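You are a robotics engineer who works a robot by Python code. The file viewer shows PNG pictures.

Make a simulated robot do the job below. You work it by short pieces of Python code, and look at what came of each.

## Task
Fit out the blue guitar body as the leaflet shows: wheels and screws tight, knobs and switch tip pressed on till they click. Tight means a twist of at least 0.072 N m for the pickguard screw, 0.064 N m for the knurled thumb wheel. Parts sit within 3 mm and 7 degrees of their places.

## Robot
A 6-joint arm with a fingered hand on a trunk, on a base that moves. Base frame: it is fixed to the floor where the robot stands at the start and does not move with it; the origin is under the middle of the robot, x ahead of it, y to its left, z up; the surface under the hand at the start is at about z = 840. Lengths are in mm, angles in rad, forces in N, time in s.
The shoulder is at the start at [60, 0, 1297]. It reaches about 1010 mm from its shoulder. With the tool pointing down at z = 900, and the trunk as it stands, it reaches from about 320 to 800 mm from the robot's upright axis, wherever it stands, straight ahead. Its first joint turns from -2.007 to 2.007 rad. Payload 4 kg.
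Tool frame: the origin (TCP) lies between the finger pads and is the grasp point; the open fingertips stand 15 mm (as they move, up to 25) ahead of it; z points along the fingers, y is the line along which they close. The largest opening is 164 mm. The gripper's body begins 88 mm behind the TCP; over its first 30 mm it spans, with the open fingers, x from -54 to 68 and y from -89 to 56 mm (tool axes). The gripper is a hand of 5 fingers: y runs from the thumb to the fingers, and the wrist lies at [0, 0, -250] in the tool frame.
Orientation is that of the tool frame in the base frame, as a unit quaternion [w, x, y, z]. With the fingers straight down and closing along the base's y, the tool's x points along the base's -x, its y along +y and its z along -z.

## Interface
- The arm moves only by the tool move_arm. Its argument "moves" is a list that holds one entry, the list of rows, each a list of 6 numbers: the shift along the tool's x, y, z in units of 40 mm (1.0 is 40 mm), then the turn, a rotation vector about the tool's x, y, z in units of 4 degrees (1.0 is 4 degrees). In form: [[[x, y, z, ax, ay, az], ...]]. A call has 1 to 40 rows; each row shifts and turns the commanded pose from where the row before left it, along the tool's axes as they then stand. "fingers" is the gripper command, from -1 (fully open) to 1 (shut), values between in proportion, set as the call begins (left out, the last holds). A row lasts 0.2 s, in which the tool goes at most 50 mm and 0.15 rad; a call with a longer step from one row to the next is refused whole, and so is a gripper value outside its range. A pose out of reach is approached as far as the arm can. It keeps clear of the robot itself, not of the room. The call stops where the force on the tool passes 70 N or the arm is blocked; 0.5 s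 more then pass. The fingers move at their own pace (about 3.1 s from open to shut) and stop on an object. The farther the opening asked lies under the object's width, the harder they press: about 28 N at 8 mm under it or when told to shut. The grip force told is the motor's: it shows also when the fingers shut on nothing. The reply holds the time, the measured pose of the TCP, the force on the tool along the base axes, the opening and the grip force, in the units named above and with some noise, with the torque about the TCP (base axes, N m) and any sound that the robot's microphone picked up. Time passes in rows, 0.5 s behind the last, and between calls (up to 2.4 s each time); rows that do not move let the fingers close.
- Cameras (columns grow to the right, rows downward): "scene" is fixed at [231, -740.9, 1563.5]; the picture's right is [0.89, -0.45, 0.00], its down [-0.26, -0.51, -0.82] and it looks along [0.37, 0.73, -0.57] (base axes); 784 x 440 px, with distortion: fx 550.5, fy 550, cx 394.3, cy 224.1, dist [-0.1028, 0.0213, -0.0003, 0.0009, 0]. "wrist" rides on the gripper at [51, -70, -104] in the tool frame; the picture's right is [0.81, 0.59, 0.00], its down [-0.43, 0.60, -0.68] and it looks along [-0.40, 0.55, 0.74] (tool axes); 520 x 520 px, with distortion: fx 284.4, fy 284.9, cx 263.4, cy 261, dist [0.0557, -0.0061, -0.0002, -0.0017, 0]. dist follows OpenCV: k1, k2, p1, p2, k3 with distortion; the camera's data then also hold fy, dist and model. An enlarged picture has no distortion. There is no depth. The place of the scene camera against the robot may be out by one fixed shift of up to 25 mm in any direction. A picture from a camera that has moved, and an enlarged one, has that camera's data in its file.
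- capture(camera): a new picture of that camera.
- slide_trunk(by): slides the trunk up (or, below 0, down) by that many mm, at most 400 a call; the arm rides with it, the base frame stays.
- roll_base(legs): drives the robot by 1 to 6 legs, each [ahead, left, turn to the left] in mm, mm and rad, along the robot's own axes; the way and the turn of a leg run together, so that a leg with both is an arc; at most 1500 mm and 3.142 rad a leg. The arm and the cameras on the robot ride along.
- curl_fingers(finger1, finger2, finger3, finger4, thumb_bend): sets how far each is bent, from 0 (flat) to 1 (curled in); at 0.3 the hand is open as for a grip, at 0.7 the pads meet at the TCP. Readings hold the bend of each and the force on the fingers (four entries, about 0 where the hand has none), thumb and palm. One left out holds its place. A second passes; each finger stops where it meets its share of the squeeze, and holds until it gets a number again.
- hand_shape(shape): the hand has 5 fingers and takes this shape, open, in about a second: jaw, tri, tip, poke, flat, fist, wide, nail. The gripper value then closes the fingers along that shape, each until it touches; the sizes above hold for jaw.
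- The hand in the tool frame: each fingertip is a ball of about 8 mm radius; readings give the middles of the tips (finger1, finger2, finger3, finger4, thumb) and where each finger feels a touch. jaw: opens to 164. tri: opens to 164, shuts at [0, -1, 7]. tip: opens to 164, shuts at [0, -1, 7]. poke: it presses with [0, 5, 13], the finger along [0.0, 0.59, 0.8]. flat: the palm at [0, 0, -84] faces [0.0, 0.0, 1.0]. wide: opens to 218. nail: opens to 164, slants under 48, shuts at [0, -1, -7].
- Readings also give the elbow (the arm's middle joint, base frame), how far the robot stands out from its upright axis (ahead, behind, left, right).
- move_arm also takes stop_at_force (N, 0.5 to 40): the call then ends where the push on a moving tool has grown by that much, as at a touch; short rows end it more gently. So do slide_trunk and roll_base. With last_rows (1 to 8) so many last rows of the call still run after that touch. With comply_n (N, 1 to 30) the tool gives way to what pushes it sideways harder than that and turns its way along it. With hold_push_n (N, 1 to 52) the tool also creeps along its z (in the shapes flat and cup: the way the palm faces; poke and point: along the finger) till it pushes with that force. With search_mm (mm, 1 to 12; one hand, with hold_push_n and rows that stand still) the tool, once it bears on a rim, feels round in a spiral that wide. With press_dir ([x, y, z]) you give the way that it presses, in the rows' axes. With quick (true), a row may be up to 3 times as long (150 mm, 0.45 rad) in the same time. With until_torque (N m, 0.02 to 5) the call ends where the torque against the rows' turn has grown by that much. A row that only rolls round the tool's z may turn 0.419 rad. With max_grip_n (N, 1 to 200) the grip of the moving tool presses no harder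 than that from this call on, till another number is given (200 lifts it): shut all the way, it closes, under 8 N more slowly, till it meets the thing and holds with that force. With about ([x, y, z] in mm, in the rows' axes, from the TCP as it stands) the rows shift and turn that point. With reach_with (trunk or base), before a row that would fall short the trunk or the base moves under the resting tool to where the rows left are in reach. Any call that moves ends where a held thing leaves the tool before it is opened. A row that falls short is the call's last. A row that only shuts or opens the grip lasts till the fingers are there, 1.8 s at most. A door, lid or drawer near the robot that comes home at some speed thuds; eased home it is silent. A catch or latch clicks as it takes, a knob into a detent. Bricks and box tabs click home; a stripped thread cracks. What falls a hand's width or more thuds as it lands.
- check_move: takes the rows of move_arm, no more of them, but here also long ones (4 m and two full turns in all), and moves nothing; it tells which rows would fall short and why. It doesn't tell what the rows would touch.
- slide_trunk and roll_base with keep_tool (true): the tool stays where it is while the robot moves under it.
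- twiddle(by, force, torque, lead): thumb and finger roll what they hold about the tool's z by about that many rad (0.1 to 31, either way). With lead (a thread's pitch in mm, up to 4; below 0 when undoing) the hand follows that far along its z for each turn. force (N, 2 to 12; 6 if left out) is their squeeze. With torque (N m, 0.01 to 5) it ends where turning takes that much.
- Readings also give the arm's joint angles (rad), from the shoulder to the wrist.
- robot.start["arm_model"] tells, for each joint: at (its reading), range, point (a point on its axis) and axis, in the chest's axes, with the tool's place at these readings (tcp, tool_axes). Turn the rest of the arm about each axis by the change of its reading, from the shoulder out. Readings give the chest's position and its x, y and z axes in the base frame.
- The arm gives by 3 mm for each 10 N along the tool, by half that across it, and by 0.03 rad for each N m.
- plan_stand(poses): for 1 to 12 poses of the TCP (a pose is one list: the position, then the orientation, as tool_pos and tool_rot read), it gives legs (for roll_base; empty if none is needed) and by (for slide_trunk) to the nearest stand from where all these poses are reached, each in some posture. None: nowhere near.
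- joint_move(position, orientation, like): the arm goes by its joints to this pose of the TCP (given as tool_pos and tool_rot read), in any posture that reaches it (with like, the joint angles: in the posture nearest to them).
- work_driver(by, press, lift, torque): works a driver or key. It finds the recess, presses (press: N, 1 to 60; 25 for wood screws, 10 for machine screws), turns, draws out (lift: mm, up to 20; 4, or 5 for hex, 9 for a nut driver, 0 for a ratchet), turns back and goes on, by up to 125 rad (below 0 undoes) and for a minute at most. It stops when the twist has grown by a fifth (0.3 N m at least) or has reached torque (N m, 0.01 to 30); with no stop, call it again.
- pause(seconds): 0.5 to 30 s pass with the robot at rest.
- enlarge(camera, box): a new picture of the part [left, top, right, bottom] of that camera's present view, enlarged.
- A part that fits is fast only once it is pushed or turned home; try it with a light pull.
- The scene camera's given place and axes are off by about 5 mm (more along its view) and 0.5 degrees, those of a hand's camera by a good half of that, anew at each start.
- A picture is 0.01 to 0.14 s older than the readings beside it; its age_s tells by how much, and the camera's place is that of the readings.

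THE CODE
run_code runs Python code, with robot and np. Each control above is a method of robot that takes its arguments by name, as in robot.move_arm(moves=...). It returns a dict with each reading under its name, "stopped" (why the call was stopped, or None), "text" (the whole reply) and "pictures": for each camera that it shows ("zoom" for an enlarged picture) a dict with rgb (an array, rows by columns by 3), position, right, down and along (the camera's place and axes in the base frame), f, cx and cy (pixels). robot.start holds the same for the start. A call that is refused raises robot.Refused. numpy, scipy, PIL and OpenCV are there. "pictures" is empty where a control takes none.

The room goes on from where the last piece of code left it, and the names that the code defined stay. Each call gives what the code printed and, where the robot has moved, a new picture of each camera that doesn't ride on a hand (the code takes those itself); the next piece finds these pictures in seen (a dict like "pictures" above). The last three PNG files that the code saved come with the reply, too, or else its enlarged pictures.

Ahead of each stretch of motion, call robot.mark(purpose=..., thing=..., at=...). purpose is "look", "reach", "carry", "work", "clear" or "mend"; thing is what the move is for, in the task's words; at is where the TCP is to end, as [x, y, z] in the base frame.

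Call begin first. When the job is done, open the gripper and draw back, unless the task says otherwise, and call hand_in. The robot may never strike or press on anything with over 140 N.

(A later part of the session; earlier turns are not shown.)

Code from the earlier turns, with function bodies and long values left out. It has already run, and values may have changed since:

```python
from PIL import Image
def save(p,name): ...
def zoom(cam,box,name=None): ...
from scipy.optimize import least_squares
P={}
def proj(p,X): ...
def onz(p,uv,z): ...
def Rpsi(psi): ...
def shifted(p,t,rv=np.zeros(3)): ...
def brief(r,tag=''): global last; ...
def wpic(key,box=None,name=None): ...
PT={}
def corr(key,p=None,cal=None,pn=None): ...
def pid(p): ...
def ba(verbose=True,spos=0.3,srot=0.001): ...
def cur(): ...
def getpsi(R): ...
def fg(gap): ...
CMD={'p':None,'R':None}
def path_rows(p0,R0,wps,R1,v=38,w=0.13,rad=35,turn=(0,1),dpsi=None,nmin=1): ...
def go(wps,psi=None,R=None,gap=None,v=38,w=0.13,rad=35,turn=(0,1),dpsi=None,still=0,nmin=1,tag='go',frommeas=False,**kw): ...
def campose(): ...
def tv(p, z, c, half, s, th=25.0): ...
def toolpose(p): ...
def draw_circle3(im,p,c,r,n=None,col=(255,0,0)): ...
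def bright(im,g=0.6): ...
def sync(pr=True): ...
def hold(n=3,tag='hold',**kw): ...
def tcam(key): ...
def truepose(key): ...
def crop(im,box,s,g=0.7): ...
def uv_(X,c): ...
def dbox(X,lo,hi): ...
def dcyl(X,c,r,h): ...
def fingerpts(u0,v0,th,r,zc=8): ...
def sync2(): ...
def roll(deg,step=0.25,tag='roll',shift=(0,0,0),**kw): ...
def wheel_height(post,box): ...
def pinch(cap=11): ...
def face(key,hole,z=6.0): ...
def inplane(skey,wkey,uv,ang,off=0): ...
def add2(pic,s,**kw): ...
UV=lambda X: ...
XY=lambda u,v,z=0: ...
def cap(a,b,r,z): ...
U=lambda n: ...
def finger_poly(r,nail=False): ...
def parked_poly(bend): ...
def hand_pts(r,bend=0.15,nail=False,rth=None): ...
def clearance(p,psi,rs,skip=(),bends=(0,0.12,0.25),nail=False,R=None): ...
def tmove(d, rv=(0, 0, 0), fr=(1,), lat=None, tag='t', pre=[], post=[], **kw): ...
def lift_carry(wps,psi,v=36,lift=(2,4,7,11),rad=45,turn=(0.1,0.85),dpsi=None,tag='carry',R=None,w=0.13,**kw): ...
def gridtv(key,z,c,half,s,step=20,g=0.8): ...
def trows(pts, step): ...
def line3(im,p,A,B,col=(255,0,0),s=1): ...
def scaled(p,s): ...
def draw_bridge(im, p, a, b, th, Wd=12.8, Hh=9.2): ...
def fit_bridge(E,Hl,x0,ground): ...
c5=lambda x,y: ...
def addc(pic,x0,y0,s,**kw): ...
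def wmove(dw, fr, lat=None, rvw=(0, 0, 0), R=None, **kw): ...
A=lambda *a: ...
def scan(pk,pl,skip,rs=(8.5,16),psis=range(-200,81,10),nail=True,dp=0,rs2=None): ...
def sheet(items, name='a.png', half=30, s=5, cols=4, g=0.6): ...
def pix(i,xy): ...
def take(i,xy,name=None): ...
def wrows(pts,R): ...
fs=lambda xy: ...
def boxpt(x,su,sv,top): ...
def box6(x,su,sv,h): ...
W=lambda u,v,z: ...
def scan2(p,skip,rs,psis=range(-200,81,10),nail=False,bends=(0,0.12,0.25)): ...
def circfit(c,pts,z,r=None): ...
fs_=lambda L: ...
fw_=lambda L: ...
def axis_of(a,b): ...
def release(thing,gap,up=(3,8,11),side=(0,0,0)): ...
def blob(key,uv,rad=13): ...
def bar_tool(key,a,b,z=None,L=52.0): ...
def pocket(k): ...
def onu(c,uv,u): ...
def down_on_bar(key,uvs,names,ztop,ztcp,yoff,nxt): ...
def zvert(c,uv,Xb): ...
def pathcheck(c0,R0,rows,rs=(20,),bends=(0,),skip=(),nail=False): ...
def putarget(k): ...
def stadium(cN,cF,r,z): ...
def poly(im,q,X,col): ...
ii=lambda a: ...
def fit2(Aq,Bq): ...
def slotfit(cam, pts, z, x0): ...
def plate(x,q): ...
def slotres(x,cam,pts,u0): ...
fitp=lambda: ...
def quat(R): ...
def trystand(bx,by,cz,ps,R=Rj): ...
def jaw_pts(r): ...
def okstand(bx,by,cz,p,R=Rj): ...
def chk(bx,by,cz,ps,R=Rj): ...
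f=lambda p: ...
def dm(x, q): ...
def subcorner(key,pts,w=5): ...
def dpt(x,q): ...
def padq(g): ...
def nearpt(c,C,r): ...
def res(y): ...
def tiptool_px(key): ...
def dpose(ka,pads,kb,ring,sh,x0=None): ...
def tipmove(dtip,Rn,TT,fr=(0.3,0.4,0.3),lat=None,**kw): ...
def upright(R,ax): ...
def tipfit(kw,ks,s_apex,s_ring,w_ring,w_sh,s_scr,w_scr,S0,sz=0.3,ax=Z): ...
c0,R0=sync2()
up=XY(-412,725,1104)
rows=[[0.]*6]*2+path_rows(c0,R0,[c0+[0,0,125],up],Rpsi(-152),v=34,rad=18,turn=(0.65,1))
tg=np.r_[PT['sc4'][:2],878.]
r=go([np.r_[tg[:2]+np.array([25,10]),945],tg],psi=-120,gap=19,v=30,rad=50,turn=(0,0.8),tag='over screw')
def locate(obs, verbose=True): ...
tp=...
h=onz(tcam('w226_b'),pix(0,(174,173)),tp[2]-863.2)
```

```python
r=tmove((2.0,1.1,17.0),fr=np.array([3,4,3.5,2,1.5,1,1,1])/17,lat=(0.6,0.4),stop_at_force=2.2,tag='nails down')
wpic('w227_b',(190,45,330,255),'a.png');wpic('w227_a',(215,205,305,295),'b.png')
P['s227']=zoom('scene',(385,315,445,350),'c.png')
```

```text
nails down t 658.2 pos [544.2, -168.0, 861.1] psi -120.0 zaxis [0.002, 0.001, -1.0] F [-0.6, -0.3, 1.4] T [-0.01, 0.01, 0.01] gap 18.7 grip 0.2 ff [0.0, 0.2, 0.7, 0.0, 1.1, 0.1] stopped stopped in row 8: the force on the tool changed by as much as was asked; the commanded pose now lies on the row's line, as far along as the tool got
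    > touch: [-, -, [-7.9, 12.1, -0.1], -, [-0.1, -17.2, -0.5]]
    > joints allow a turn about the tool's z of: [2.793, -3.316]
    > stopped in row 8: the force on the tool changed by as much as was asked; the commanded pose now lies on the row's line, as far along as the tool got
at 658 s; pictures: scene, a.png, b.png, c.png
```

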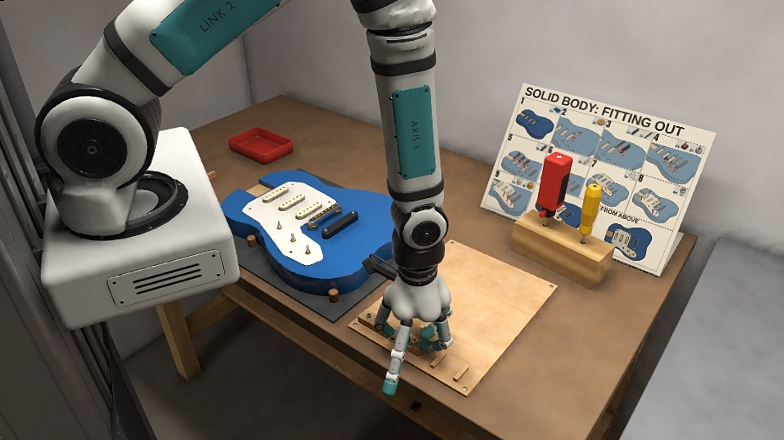

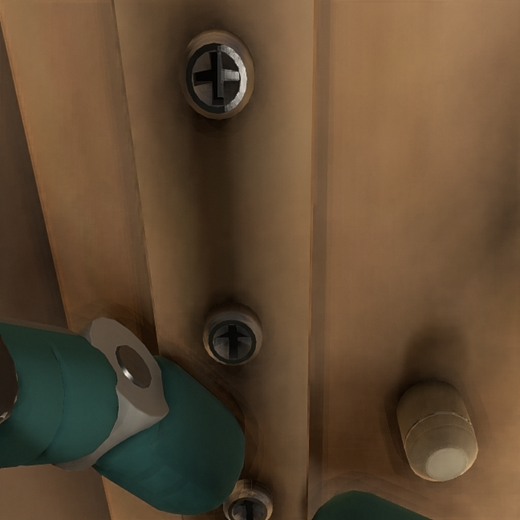

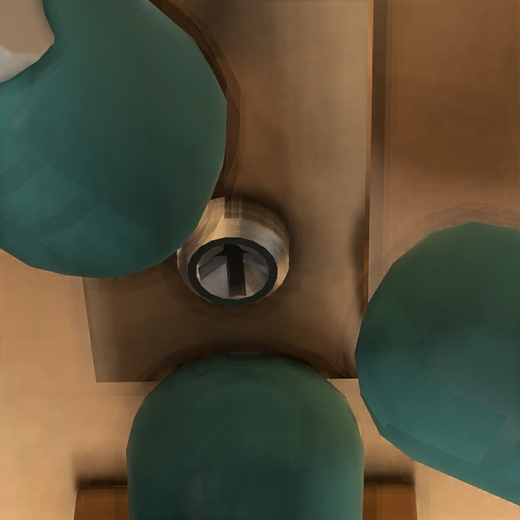

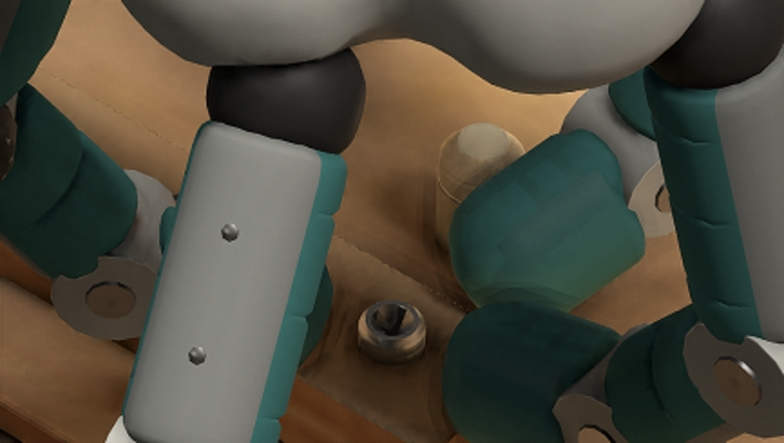

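```python
tp,tR=locate([('w227_a',(233,271),PT['sc4']),('w227_b',(233,342),PT['sc3']),('w227_b',(216.5,78),PT['sc2'])])
h=onz(tcam('w227_a'),np.array((233,271.)),tp[2]-863.2);print('head in tool',h)
```

```text
true TCP [-381.53  421.11  859.5 ] shift [-0.05 -0.21  0.45] res 0.38
head in tool [-0.09 -0.51 -3.7 ]
at 658 s; pictures: none, as the robot has not moved
```

```python
r=hold(1,gap=0,max_grip_n=6,tag='pinch');print(r['fingertips'],r['bend'])
wpic('w228_a',(215,205,305,295),'b.png')
P['s228']=zoom('scene',(385,315,445,350),'c.png')
```

```text
pinch t 659.3 pos [543.9, -168.4, 861.5] psi -120.0 zaxis [0.002, 0.001, -1.0] F [-2.2, 1.0, 1.6] T [0.0, -0.02, 0.0] gap 3.6 grip 4.7 ff [0.1, 0.0, 4.5, 0.1, 5.0, 0.0] stopped None
    > mean force: [-0.36, -0.04, 2.1]
    > touch: [-, -, [-1.8, 3.3, -1.7], -, [-0.3, -4.6, -2.7]]
    > joints allow a turn about the tool's z of: [2.793, -3.316]
[[111.4, -35.6, -10.7], [7.3, 8.5, -6.9], [-6.9, 7.0, -7.4], [-112.0, -36.0, -10.0], [0.2, -9.7, -7.0]] [0.01, 0.74, 0.74, 0.0, 0.63]
at 659 s; pictures: scene, b.png, c.png
```

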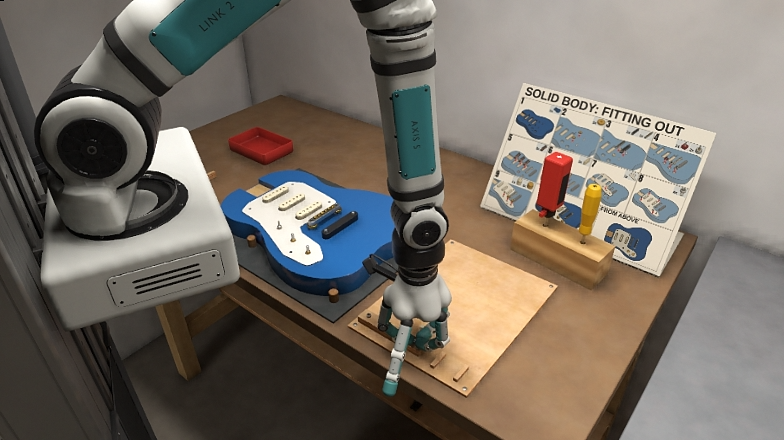

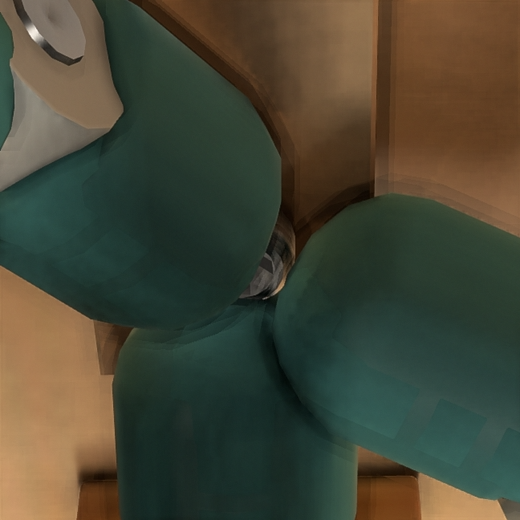

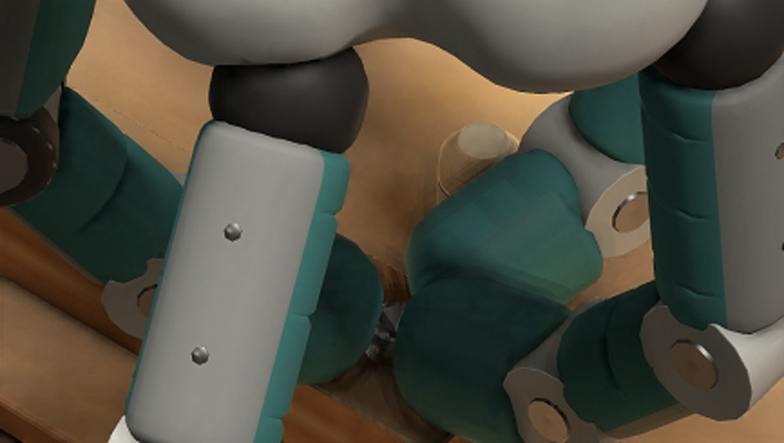

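```python
robot.mark(purpose='carry',thing='pickguard screw',at=[float(a) for a in np.r_[PT['t_NR'][:2],899]])
r=tmove((0,0,-26),fr=np.array([1.5,3,5,7,6,3.5])/26,tag='lift');print(r['fingertips'],r['bend'])
wpic('w229_a',(215,205,305,295),'b.png')
P['s229']=zoom('scene',(385,312,445,347),'c.png')
```

```text
lift t 661.0 pos [546.8, -168.0, 885.6] psi -120.0 zaxis [0.002, 0.001, -1.0] F [0.7, 0.0, -0.6] T [0.01, 0.01, 0.0] gap 3.6 grip 4.6 ff [0.0, 0.0, 4.5, 0.0, 3.3, 0.1] stopped None
    > touch: [-, -, [-1.9, 5.1, -2.0], -, [-0.4, -3.3, 0.5]]
    > joints allow a turn about the tool's z of: [2.618, -3.316]
[[95.8, -31.9, 2.1], [6.0, 5.8, -8.3], [-6.2, 7.2, -7.9], [-96.1, -30.9, 2.3], [-0.2, -9.6, -8.3]] [0.22, 0.74, 0.74, 0.22, 0.63]
at 661 s; pictures: scene, b.png, c.png
```

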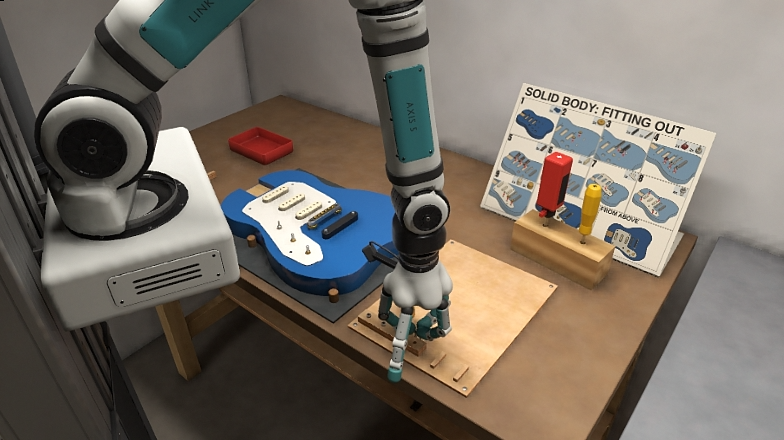

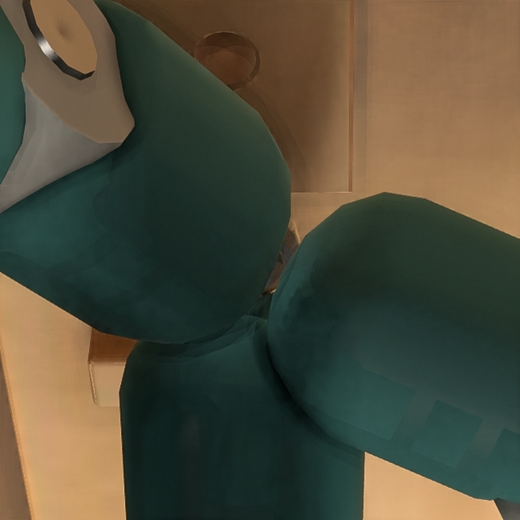

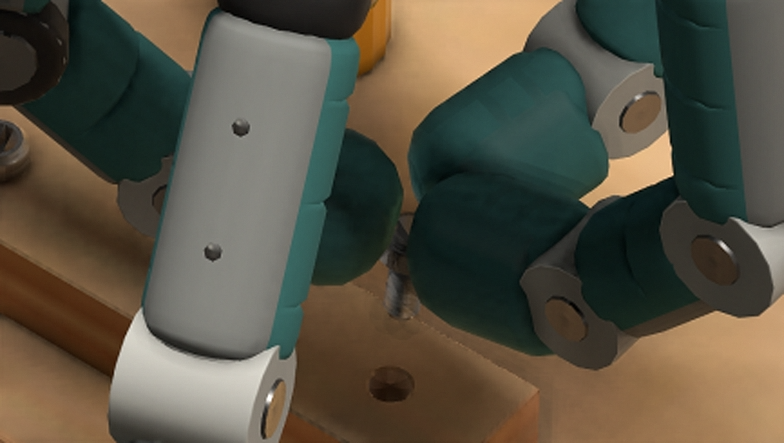

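```python
Image.fromarray(crop(P['s229']['rgb'],(345,190,455,345),6,0.5)).save('a.png')
wpic('w229_b',(245,235,285,275));Image.fromarray(bright(P['w229_b']['rgb'],0.5)).save('b.png')
tp,tR=truepose('w229_a');print(UV(tp))
cs=corr('s229')
for q in[(0,0,0),(0,0,10),(5,0,0),(0,5,0)]: print(q,proj(cs,tp+tR@np.array(q,float)))
```

```text
[-382.55  422.24  884.96]
(0, 0, 0) [410.45 238.21]
(0, 0, 10) [409.37 291.88]
(5, 0, 0) [411.66 210.67]
(0, 5, 0) [448.44 239.78]
at 661 s; pictures: a.png, b.png
```

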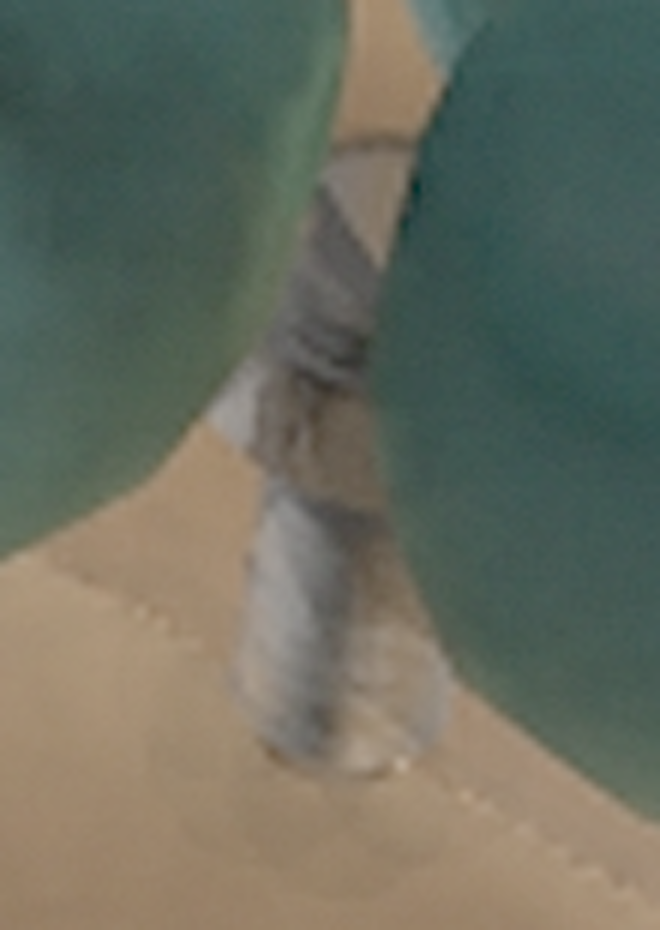

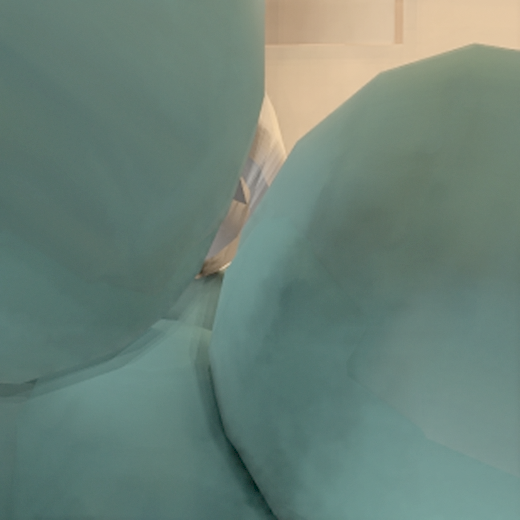

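```python
r=brief(robot.curl_fingers(finger1=0,finger4=0),'flat');print(r['fingertips'],r['bend'])
wpic('w230_b',(190,45,330,255))
P['s230']=zoom('scene',(385,312,445,347))
Image.fromarray(crop(P['s230']['rgb'],(345,190,455,345),6,0.5)).save('a.png')
sheet([('w230_b','sc3'),('w230_b','sc2')],'b.png',half=30,s=5,g=0.6)
```

```text
flat t 662.0 pos [544.0, -168.4, 886.1] psi -120.0 zaxis [0.002, 0.001, -1.0] F [0.0, -0.2, 0.4] T [0.0, 0.0, 0.03] gap 91.5 grip 3.0 ff [0.0, 0.0, 3.8, 0.0, 2.7, 0.0] stopped None
    > mean force: [0.13, 0.07, 0.17]
    > touch: [-, -, [-0.8, 5.2, -2.1], -, [0.3, -4.6, 0.2]]
[[103.9, -33.7, -4.9], [6.0, 5.8, -8.3], [-6.1, 7.3, -8.0], [-100.0, -33.0, -1.2], [-0.1, -10.0, -7.0]] [0.14, 0.74, 0.74, 0.18, 0.63]
0 w230_b sc3 cross at [150, 154]
1 w230_b sc2 cross at [451, 152]
at 662 s; pictures: scene, a.png, b.png
```

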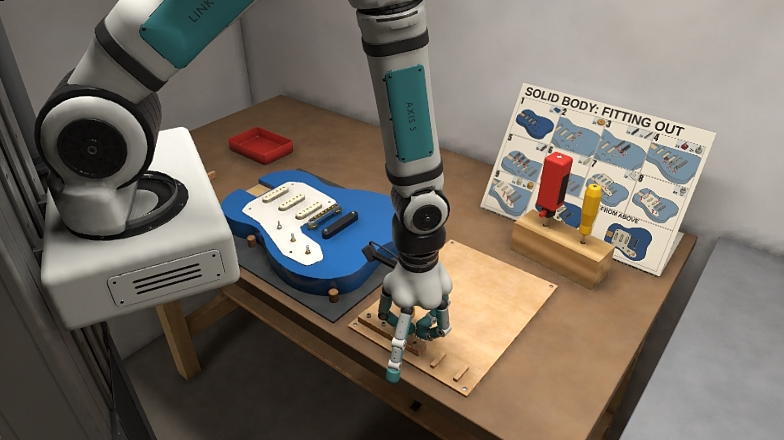

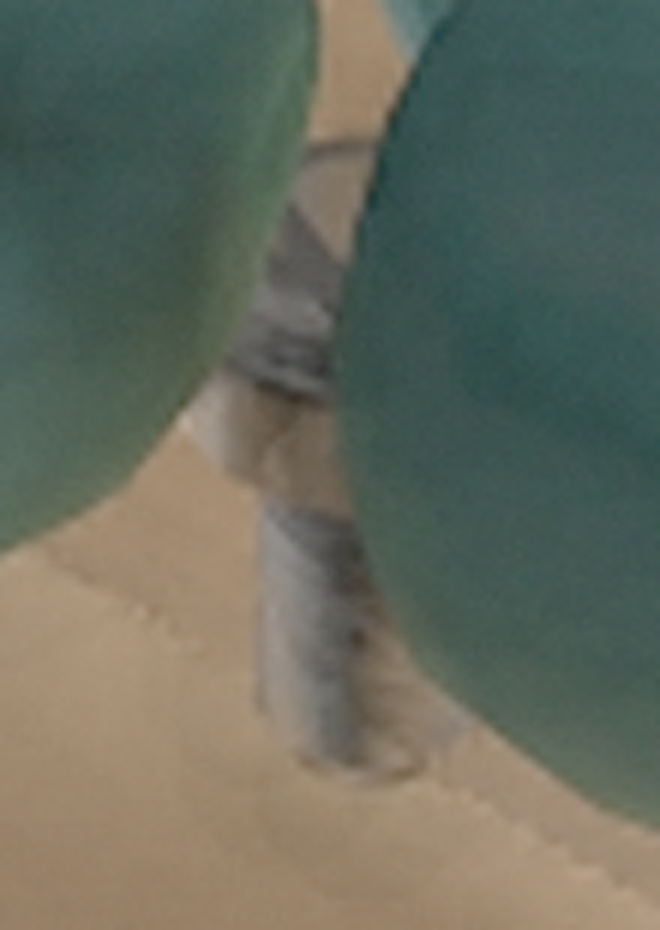

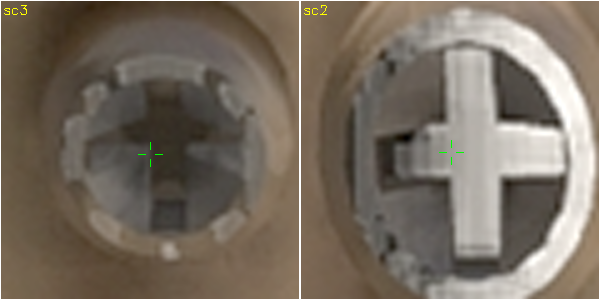

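```python
tpA,tRA=locate([('w230_b',pix(0,(168,156)),PT['sc3']),('w230_b',pix(1,(474,160)),PT['sc2'])])
SV=[('s230',(np.array((365,722.))+0.5)/6-0.5+[345,190],tpA,tRA)]
scan2(np.r_[PT['t_NL'][:2],901.0],(),(10,15),psis=range(-90,-50,5),nail=True,bends=(0.14,0.18))
tg=np.r_[PT['t_NL'][:2],913.]
robot.mark(purpose='carry',thing='pickguard screw',at=[float(a) for a in tg-[0,0,12]])
c0,R0=sync2()
r=go([c0+[0,0,60],[500,80,955],np.r_[tg[:2],950],tg],psi=-70,v=34,rad=45,turn=(0.1,0.85),tag='carry');print(r['fingertips'],r['bend'])
wpic('w231',name='a.png')
P['s231']=zoom('scene',(220,188,280,223),'b.png')
```

```text
true TCP [-382.1   421.15  885.64] shift [-0.65 -0.06  0.29] res 0.05
[(-90, 'puC', 8.2), (-85, 'plate', 9.0), (-80, 'plate', 9.0), (-75, 'body', 4.8), (-70, 'plate', 3.0), (-65, 'plate', 2.0), (-60, 'plate', 2.0), (-55, 'switch', -2.6)]
carry t 666.4 pos [387.6, 317.2, 913.9] psi -70.0 zaxis [-0.004, -0.002, -1.0] F [0.7, 0.3, 0.1] T [-0.01, -0.04, -0.01] gap 98.7 grip 2.6 ff [0.0, 0.1, 2.7, 0.0, 2.5, 0.1] stopped None
    > touch: [-, -, [-0.4, 5.1, -3.7], -, [-0.5, -4.4, 0.2]]
    > joints allow a turn about the tool's z of: [2.269, -3.665]
    err [-0.95 -0.2   0.9 ]
[[109.7, -36.0, -9.9], [6.0, 5.8, -8.3], [-6.1, 7.3, -8.0], [-111.0, -35.6, -8.7], [-0.1, -10.0, -7.0]] [0.08, 0.74, 0.75, 0.09, 0.64]
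at 666 s; pictures: scene, a.png, b.png
```

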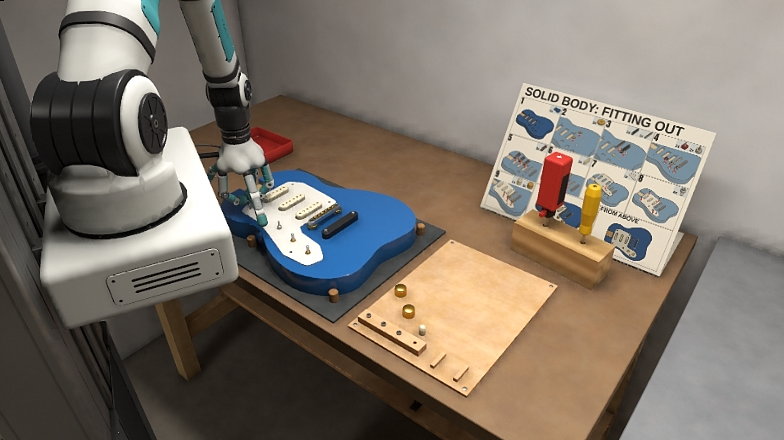

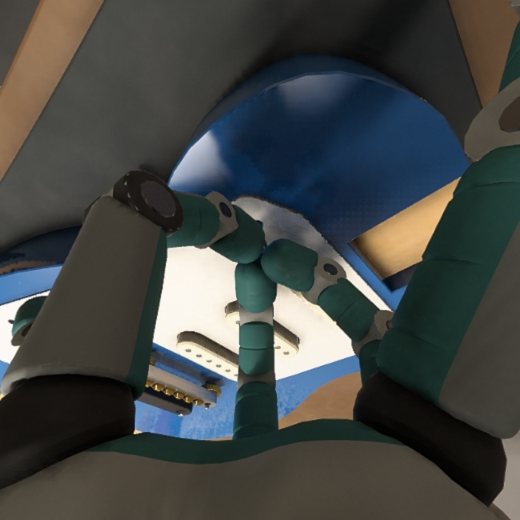

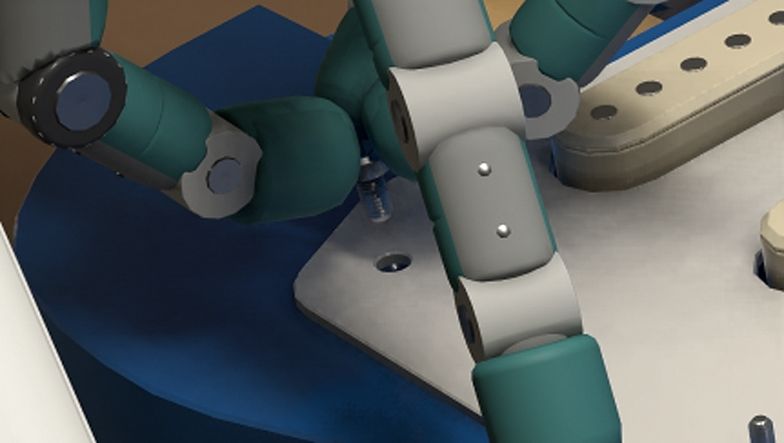

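```python
Image.fromarray(crop(P['s231']['rgb'],(335,140,435,285),6,0.55)).save('a.png')
wpic('w231_a',(170,285,310,425),'c.png')
for n in('cAN','cAF','cBN','cBF','cCN','cCF'): print(n,U(n))
sheet([('w231_a',n) for n in('cCN','cCF','cBN','cBF')]+[('s231','cCN'),('s231','t_NL')],'b.png',half=22,s=5,g=0.9)
```

```text
cAN [ 10.24 532.97 900.49]
cAF [  9.68 584.38 901.4 ]
cBN [ 62.75 532.86 901.4 ]
cBF [ 63.29 585.22 900.83]
cCN [118.1  532.28 901.4 ]
cCF [117.89 584.15 901.4 ]
0 w231_a cCN cross at [114, 68]
1 w231_a cCF cross at [1148, 110]
2 w231_a cBN cross at [554, 112]
3 w231_a cBF cross at [774, 111]
4 s231 cCN cross at [112, 334]
5 s231 t_NL cross at [332, 330]
at 666 s; pictures: a.png, c.png, b.png
```

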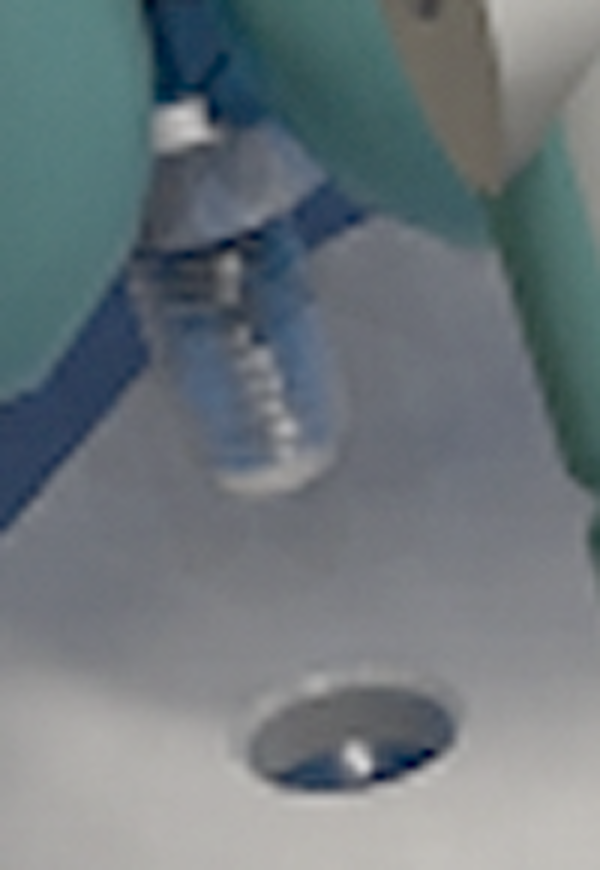

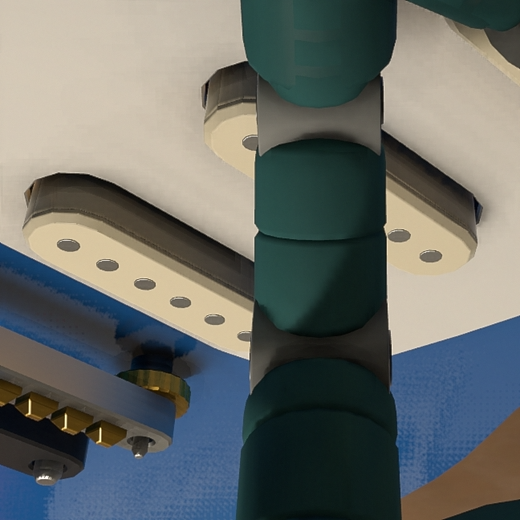

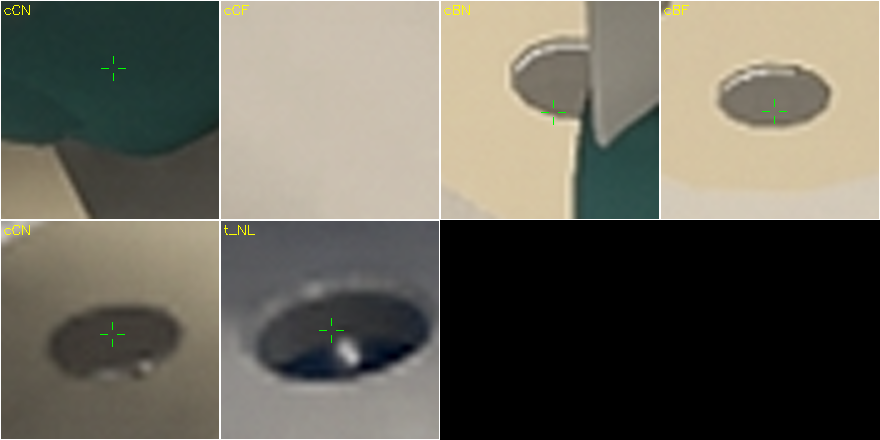

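```python
cs=corr('s213');POL={}
for cv_ in 'ABC':
    for j in range(6):
        X=PT['c%sN'%cv_]+(PT['c%sF'%cv_]-PT['c%sN'%cv_])*j/5;X[2]=901.4
        uv=proj(cs,X)
        if cv_=='C' and j in(2,3,4): continue
        b=blob('s213',uv,9);b=b if np.ndim(b)==1 and len(b)==2 else b[0]
        POL[cv_+str(j)]=onz(cs,np.array(b,float),901.4);print(cv_,j,UV(POL[cv_+str(j)]),np.round(b-uv,1))
```

```text
  blob [394.6 201.2] r 4.8 contrast -93
A 0 [  8.94 532.62 901.4 ] [1.8 1.7]
  blob [416.  188.6] r 4.6 contrast -74
A 1 [  8.93 543.05 901.4 ] [1.9 1.4]
  blob [437.  176.1] r 4.6 contrast -30
A 2 [  8.97 553.46 901.4 ] [1.9 1.1]
  blob [457.4 164.5] r 4.8 contrast -24
A 3 [  8.78 563.47 901.4 ] [1.5 1.4]
  blob [478. 152.] r 4.6 contrast -67
A 4 [  8.93 574.02 901.4 ] [1.5 0.9]
  blob [498.3 139.8] r 4.6 contrast -90
A 5 [  9.03 584.47 901.4 ] [1.4 0.5]
  blob [291.6 151.2] r 4.6 contrast -85
B 0 [ 62.88 532.41 901.4 ] [-1.2  0.4]
  blob [313.  139.2] r 4.6 contrast -75
B 1 [ 62.87 542.81 901.4 ] [-1.1  0.6]
  blob [334.3 127.4] r 4.5 contrast -59
B 2 [ 62.83 553.22 901.4 ] [-0.9  0.8]
  blob [355.  115.9] r 4.6 contrast -54
B 3 [ 62.76 563.47 901.4 ] [-1.1  1.2]
  blob [375.7 104.3] r 4.5 contrast -76
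B 4 [ 62.76 573.86 901.4 ] [-1.   1.3]
  blob [396.2  92.8] r 4.5 contrast -87
B 5 [ 62.76 584.27 901.4 ] [-0.9  1.5]
  blob [191.3 102.6] r 4.5 contrast -84
C 0 [117.94 532.16 901.4 ] [0.  0.3]
  blob [212.8  91.2] r 4.5 contrast -79
C 1 [117.86 542.54 901.4 ] [0.1 0.3]
  blob [296.2  46.7] r 4.3 contrast -87
C 5 [117.81 584.04 901.4 ] [-0.1  0.2]
at 666 s; pictures: none, as the robot has not moved
```

```python
for j in(2,3,4): POL['C%d'%j]=POL['C0']+(POL['C5']-POL['C0'])*j/5
for k in POL: PT['p'+k]=POL[k]
# the four holes in the same scene picture (middles read off the earlier sheet)
sheet([('s213','t_NL'),('s213','t_FL'),('s213','t_FR'),('s213','t_NR')],'a.png',half=16,s=8,g=0.7)
obs=[('w231_a',blob('w231_a',uv,16),POL[n]) for uv,n in(((68,245),'A0'),((107,265),'A1'),((145,284),'A2'),((180,302),'A3'),((214,320),'A4'),((399,236),'B4'),((431,256),'B5'))]
tpB,tRB=locate(obs)
```

```text
0 s213 t_NL cross at [135, 133]
1 s213 t_FL cross at [386, 132]
2 s213 t_FR cross at [647, 134]
3 s213 t_NR cross at [897, 182]
  blob [ 68.3 245.2] r 8.3 contrast -91
  blob [107.4 265.1] r 8.0 contrast -90
  blob [144.7 284.1] r 7.8 contrast -90
  blob [180.3 302.2] r 7.5 contrast -89
  blob [214.6 319.6] r 7.2 contrast -85
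  blob [399.1 235.7] r 8.4 contrast -79
  blob [430.8 256.1] r 8.2 contrast -80
true TCP [122.64 484.69 912.72] shift [ 0.24 -1.18  0.63] res 0.33
at 666 s; pictures: a.png
```

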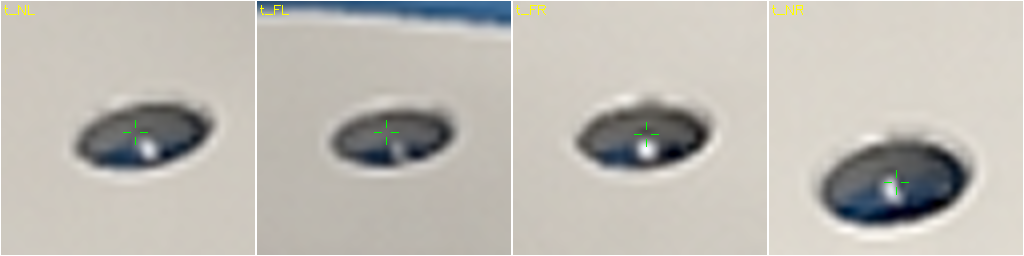

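```python
for i,(n,px) in enumerate((('NL',(144,136)),('FL',(392,138)),('FR',(643,136)),('NR',(895,183)))):
    PT['t_'+n]=onz(corr('s213'),pix(i,px),890.9);print(n,U('t_'+n))
def cr(p,o,s=6): return (np.array(p,float)+0.5)/s-0.5+o
def screwfit(views,prior=None,L0=(11,3)):
    # views: key,true TCP,R,tip edge px,head edge px,left edge pts,right edge pts ; x: head-bottom centre (tool), slopes, L
    def geo(x):
        a=np.array([x[3],x[4],1.]);a/=np.linalg.norm(a);return x[:3],a
    def res(x):
        H,a=geo(x);o=[]
        for k,tp,tR,te,he,le,re in views:
            c=corr(k);Hw=tp+tR@H;aw=tR@a;d=np.array(c['position'])-Hw;dist=np.linalg.norm(d);n=d-aw*(d@aw);n/=np.linalg.norm(n);sc=c['f']/dist
            if te is not None: o+=list((proj(c,Hw+aw*x[5]+1.85*n)-te)/sc/0.15)
            if he is not None: o+=list((proj(c,Hw+4.45*n)-he)/sc/np.array([0.6,0.2]))
            A_,B_=proj(c,Hw),proj(c,Hw+aw*10);t=(B_-A_)/np.linalg.norm(B_-A_);m=np.array([t[1],-t[0]])
            sc2=np.linalg.norm(proj(c,Hw+np.cross(aw,n))-A_)
            for p in le: o.append(((p-A_)@m/sc2+x[6])/0.1)
            for p in re: o.append(((p-A_)@m/sc2-x[6])/0.1)
        o+=[(x[5]-L0[0])/L0[1],(x[6]-2.4)/0.1]+list((x[:3]-[0,-0.3,1.5])/np.array([1.0,1.0,1.0]))+list(x[3:5]/0.25)
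        return np.array(o)
    s=least_squares(res,[0,0,1.5,0,0,11,2.4]);H,a=geo(s.x);sd=np.sqrt(np.diag(np.linalg.inv(s.jac.T@s.jac)))
    print('head',H,'lean deg',np.degrees(np.arctan(s.x[3:5])),'L %.1f r %.2f'%tuple(s.x[5:]),'end',H+a*s.x[5],'sd',sd,'res %.1f'%np.abs(s.fun).max());return H,a,H+a*s.x[5]
oA,oB=[345,190],[335,140]
VA=('s230',tpA,tRA,cr((365,782),oA),cr((364,514),oA),[cr((258,520),oA),cr((258,690),oA)],[cr((470,725),oA)])
VB=('s231',tpB,tRB,cr((275,497),oB),cr((215,251),oB),[cr((128,280),oB),cr((193,450),oB)],[cr((298,232),oB),cr((346,410),oB)])
H_,a_,E_=screwfit([VA,VB]);screwfit([VB],L0=(12,0.1));screwfit([VB],L0=(10,0.1))
print('end',UV(tpB+tRB@E_),'hole',U('t_NL'))
```

```text
NL [122.19 486.65 890.9 ]
FL [126.28 617.3  890.9 ]
FR [  3.45 614.61 890.9 ]
NR [-65.78 436.   890.9 ]
head [-0.35  0.27  2.35] lean deg [-7.96  1.6 ] L 9.3 r 2.33 end [-1.63  0.53 11.53] sd [0.27 0.16 0.43 0.04 0.02 0.39 0.04] res 2.5
head [-0.01  0.24  1.09] lean deg [7.23 9.08] L 12.0 r 2.35 end [ 1.48  2.12 12.84] sd [0.76 0.42 0.53 0.02 0.02 0.1  0.04] res 2.4
head [-0.34  0.14  1.65] lean deg [-2.43  4.55] L 10.0 r 2.35 end [-0.77  0.93 11.61] sd [0.76 0.42 0.53 0.03 0.02 0.1  0.04] res 2.4
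end [120.96 485.04 901.19] hole [122.19 486.65 890.9 ]
at 666 s; pictures: none, as the robot has not moved
```

```python
r=wmove(W(0.9,1.4,-7.6),fr=(0.4,0.4,0.2),lat=(0.6,0.4),tag='near')
wpic('w232_a',(170,285,310,425))
P['s232']=zoom('scene',(220,188,280,223),'b.png')
Image.fromarray(crop(P['s232']['rgb'],(335,170,435,285),6,0.55)).save('a.png')
def autoloc(key,names,rad=None):
    c=corr(key);obs=[]
    import io,contextlib
    for n in names:
        uv=proj(c,POL[n]);rr=rad or int(c['f']*5/np.linalg.norm(POL[n]-c['position']))
        with contextlib.redirect_stdout(io.StringIO()): b=blob(key,uv,rr)
        obs.append((key,b,POL[n]))
    return locate(obs)
save(P['w232_a'],'c.png')
tpC,tRC=autoloc('w232_a',['A0','A1','A2','A3','B5'])
```

```text
near t 667.3 pos [388.6, 318.4, 905.2] psi -70.0 zaxis [-0.004, -0.002, -1.0] F [0.5, 0.0, -0.6] T [-0.01, -0.01, -0.01] gap 98.7 grip 2.6 ff [0.0, 0.0, 2.7, 0.1, 2.4, 0.0] stopped None
    > touch: [-, -, [-1.2, 5.0, -3.3], -, [0.9, -5.0, 0.2]]
    > joints allow a turn about the tool's z of: [2.269, -3.665]
true TCP [123.44 485.86 904.53] shift [ 0.72 -0.26  0.87] res 0.37
at 667 s; pictures: scene, b.png, a.png, c.png
```

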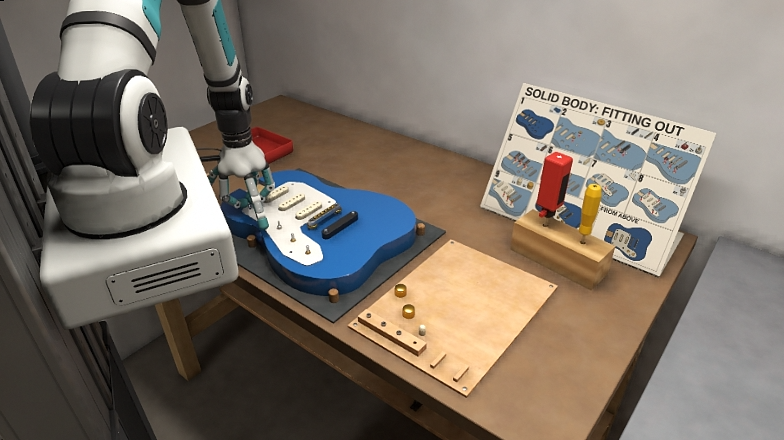

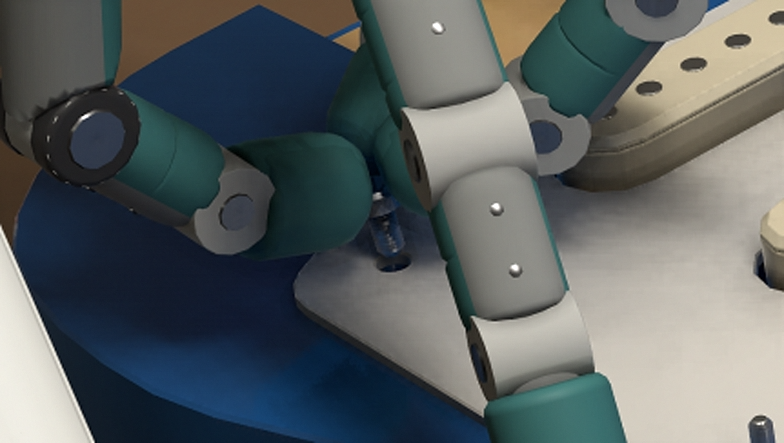

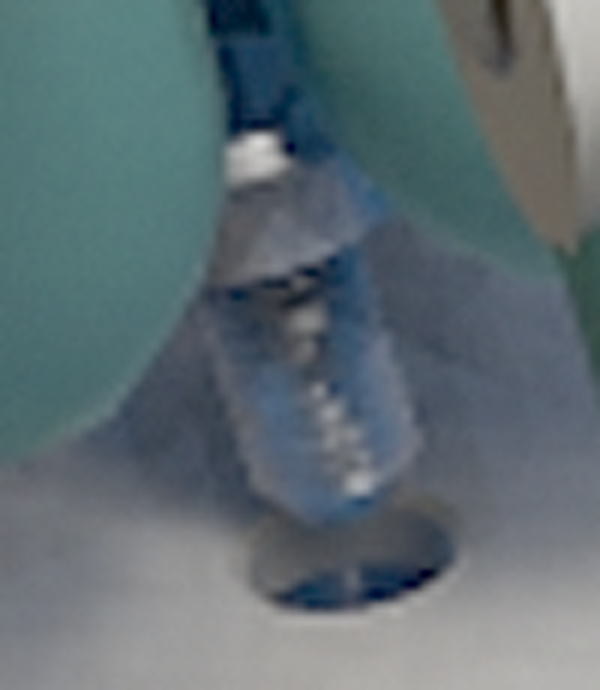

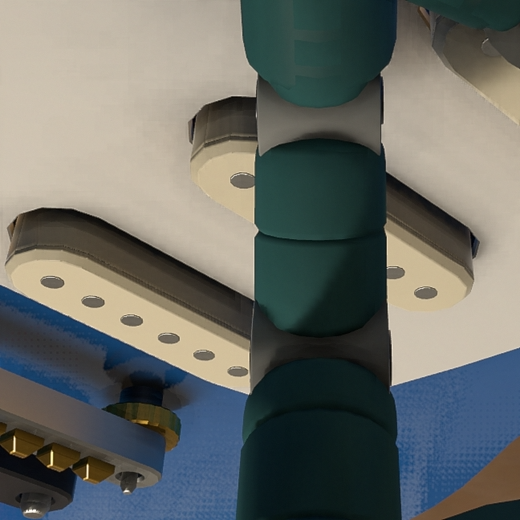

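```python
r=wmove(W(0,0,-10),fr=np.array([1.5,1.5,1.2,1.2,1.2,1.2,1.1,1.1])/10,stop_at_force=1.8,tag='in');print(r['fingertips'])
wpic('w233_a',(170,285,310,425))
P['s233']=zoom('scene',(220,188,280,223),'b.png')
Image.fromarray(crop(P['s233']['rgb'],(335,170,435,285),6,0.55)).save('a.png')
tpC,tRC=autoloc('w233_a',['A0','A1','A2','A3','B5'])
```

```text
in t 668.2 pos [388.9, 318.7, 904.7] psi -70.0 zaxis [-0.004, -0.002, -1.0] F [0.5, 0.0, 0.3] T [0.06, -0.03, 0.0] gap 98.7 grip 2.7 ff [0.0, 0.0, 2.5, 0.1, 2.6, 0.0] stopped stopped in row 2: the force on the tool changed by as much as was asked; the commanded pose now lies on the row's line, as far along as the tool got
    > touch: [-, -, [-1.5, 5.6, -3.3], -, [-0.2, -4.4, -0.4]]
    > joints allow a turn about the tool's z of: [2.269, -3.665]
    > stopped in row 2: the force on the tool changed by as much as was asked; the commanded pose now lies on the row's line, as far along as the tool got
[[109.7, -36.0, -9.9], [6.0, 5.8, -8.3], [-6.1, 7.3, -8.0], [-111.0, -35.8, -10.9], [-0.4, -9.4, -6.9]]
true TCP [123.66 486.15 903.84] shift [-0.88 -1.66 -0.41] res 0.39
at 668 s; pictures: scene, b.png, a.png
```

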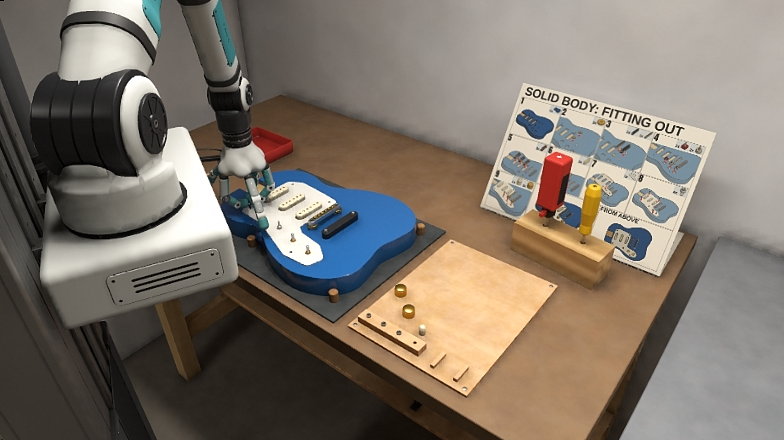

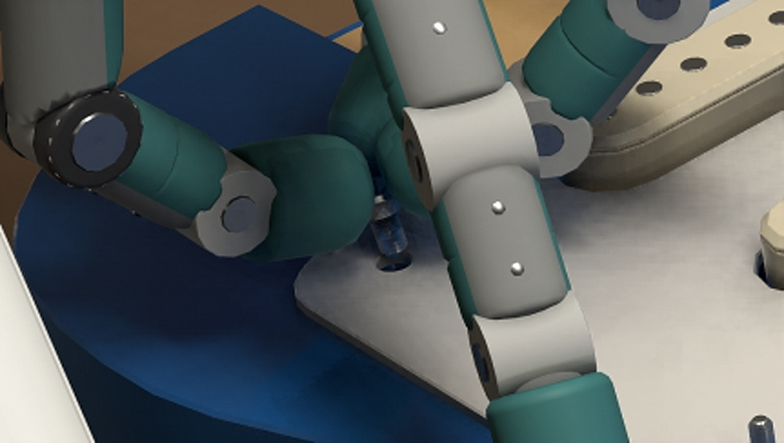

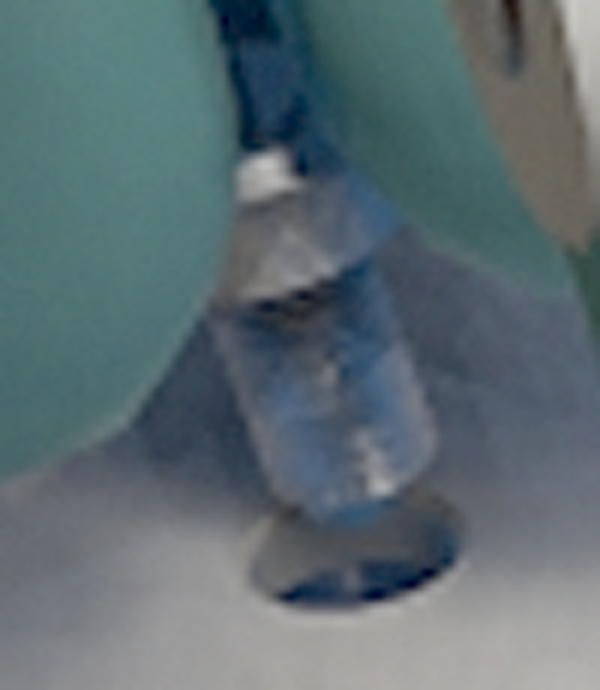

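```python
oC=[335,170]
VC=('s233',tpC,tRC,cr((357,528),oC),cr((295,298),oC),[cr((215,325),oC),cr((278,485),oC)],[cr((375,275),oC),cr((436,440),oC)])
for L in(10,11,12,13):
    H_,a_,E_=screwfit([VC],L0=(L,0.05));print('   end',UV(tpC+tRC@E_),'head',UV(tpC+tRC@H_))
screwfit([VA],L0=(12,0.05));print(U('t_NL'))
```

```text
head [-0.46  0.49  1.54] lean deg [-0.61  7.3 ] L 10.0 r 2.34 end [-0.56  1.76 11.46] sd [0.75 0.42 0.53 0.03 0.02 0.05 0.04] res 3.0
   end [122.92 487.83 892.38] head [123.15 486.6  902.3 ]
head [-0.28  0.53  1.25] lean deg [4.4  9.52] L 11.0 r 2.34 end [ 0.55  2.34 12.07] sd [0.76 0.42 0.53 0.03 0.02 0.05 0.04] res 3.0
   end [123.98 488.52 891.76] head [123.33 486.65 902.58]
head [-0.15  0.56  1.04] lean deg [ 8.54 11.36] L 12.0 r 2.34 end [ 1.6   2.9  12.68] sd [0.76 0.42 0.53 0.02 0.02 0.05 0.04] res 3.0
   end [124.97 489.17 891.16] head [123.45 486.7  902.8 ]
head [-0.05  0.59  0.87] lean deg [12.03 12.92] L 13.0 r 2.34 end [ 2.6   3.43 13.28] sd [0.76 0.42 0.53 0.02 0.01 0.05 0.04] res 3.0
   end [125.92 489.79 890.55] head [123.55 486.73 902.97]
head [-0.26  0.36  1.78] lean deg [3.51 0.66] L 12.0 r 2.35 end [ 0.47  0.5  13.76] sd [0.7  0.21 0.73 0.02 0.02 0.05 0.06] res 0.7
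[122.19 486.65 890.9 ]
at 668 s; pictures: none, as the robot has not moved
```

```python
c0,R0=cur()
robot.mark(purpose='mend',thing='pickguard screw',at=[float(a) for a in c0+W(-2.3,-2.2,0)])
rows=wrows([W(0,0,1.4),W(-1.2,-1.1,1.6),W(-2.3,-2.2,1.0)],R0)
r=brief(robot.move_arm(moves=[rows]),'shift');CMD['p']=None
def look(n,box=(220,188,280,223),cb=(335,170,435,285),names=('A0','A1','A2','A3','B5'),wb=(170,285,310,425)):
    wpic('w%d_a'%n,wb);P['s%d'%n]=zoom('scene',box,'b.png');Image.fromarray(crop(P['s%d'%n]['rgb'],cb,6,0.55)).save('a.png')
    return autoloc('w%d_a'%n,names)
tpC,tRC=look(234)
```

```text
shift t 669.1 pos [388.1, 316.0, 907.6] psi -70.0 zaxis [-0.003, -0.0, -1.0] F [-0.3, -0.3, -0.1] T [-0.01, 0.04, 0.01] gap 98.7 grip 2.6 ff [0.1, 0.0, 2.6, 0.0, 2.5, 0.0] stopped None
    > touch: [-, -, [-1.1, 4.1, -3.4], -, [0.3, -4.7, -0.2]]
    > joints allow a turn about the tool's z of: [2.269, -3.665]
true TCP [121.2  483.59 905.24] shift [-0.28 -1.    0.  ] res 0.39
at 669 s; pictures: scene, b.png, a.png
```

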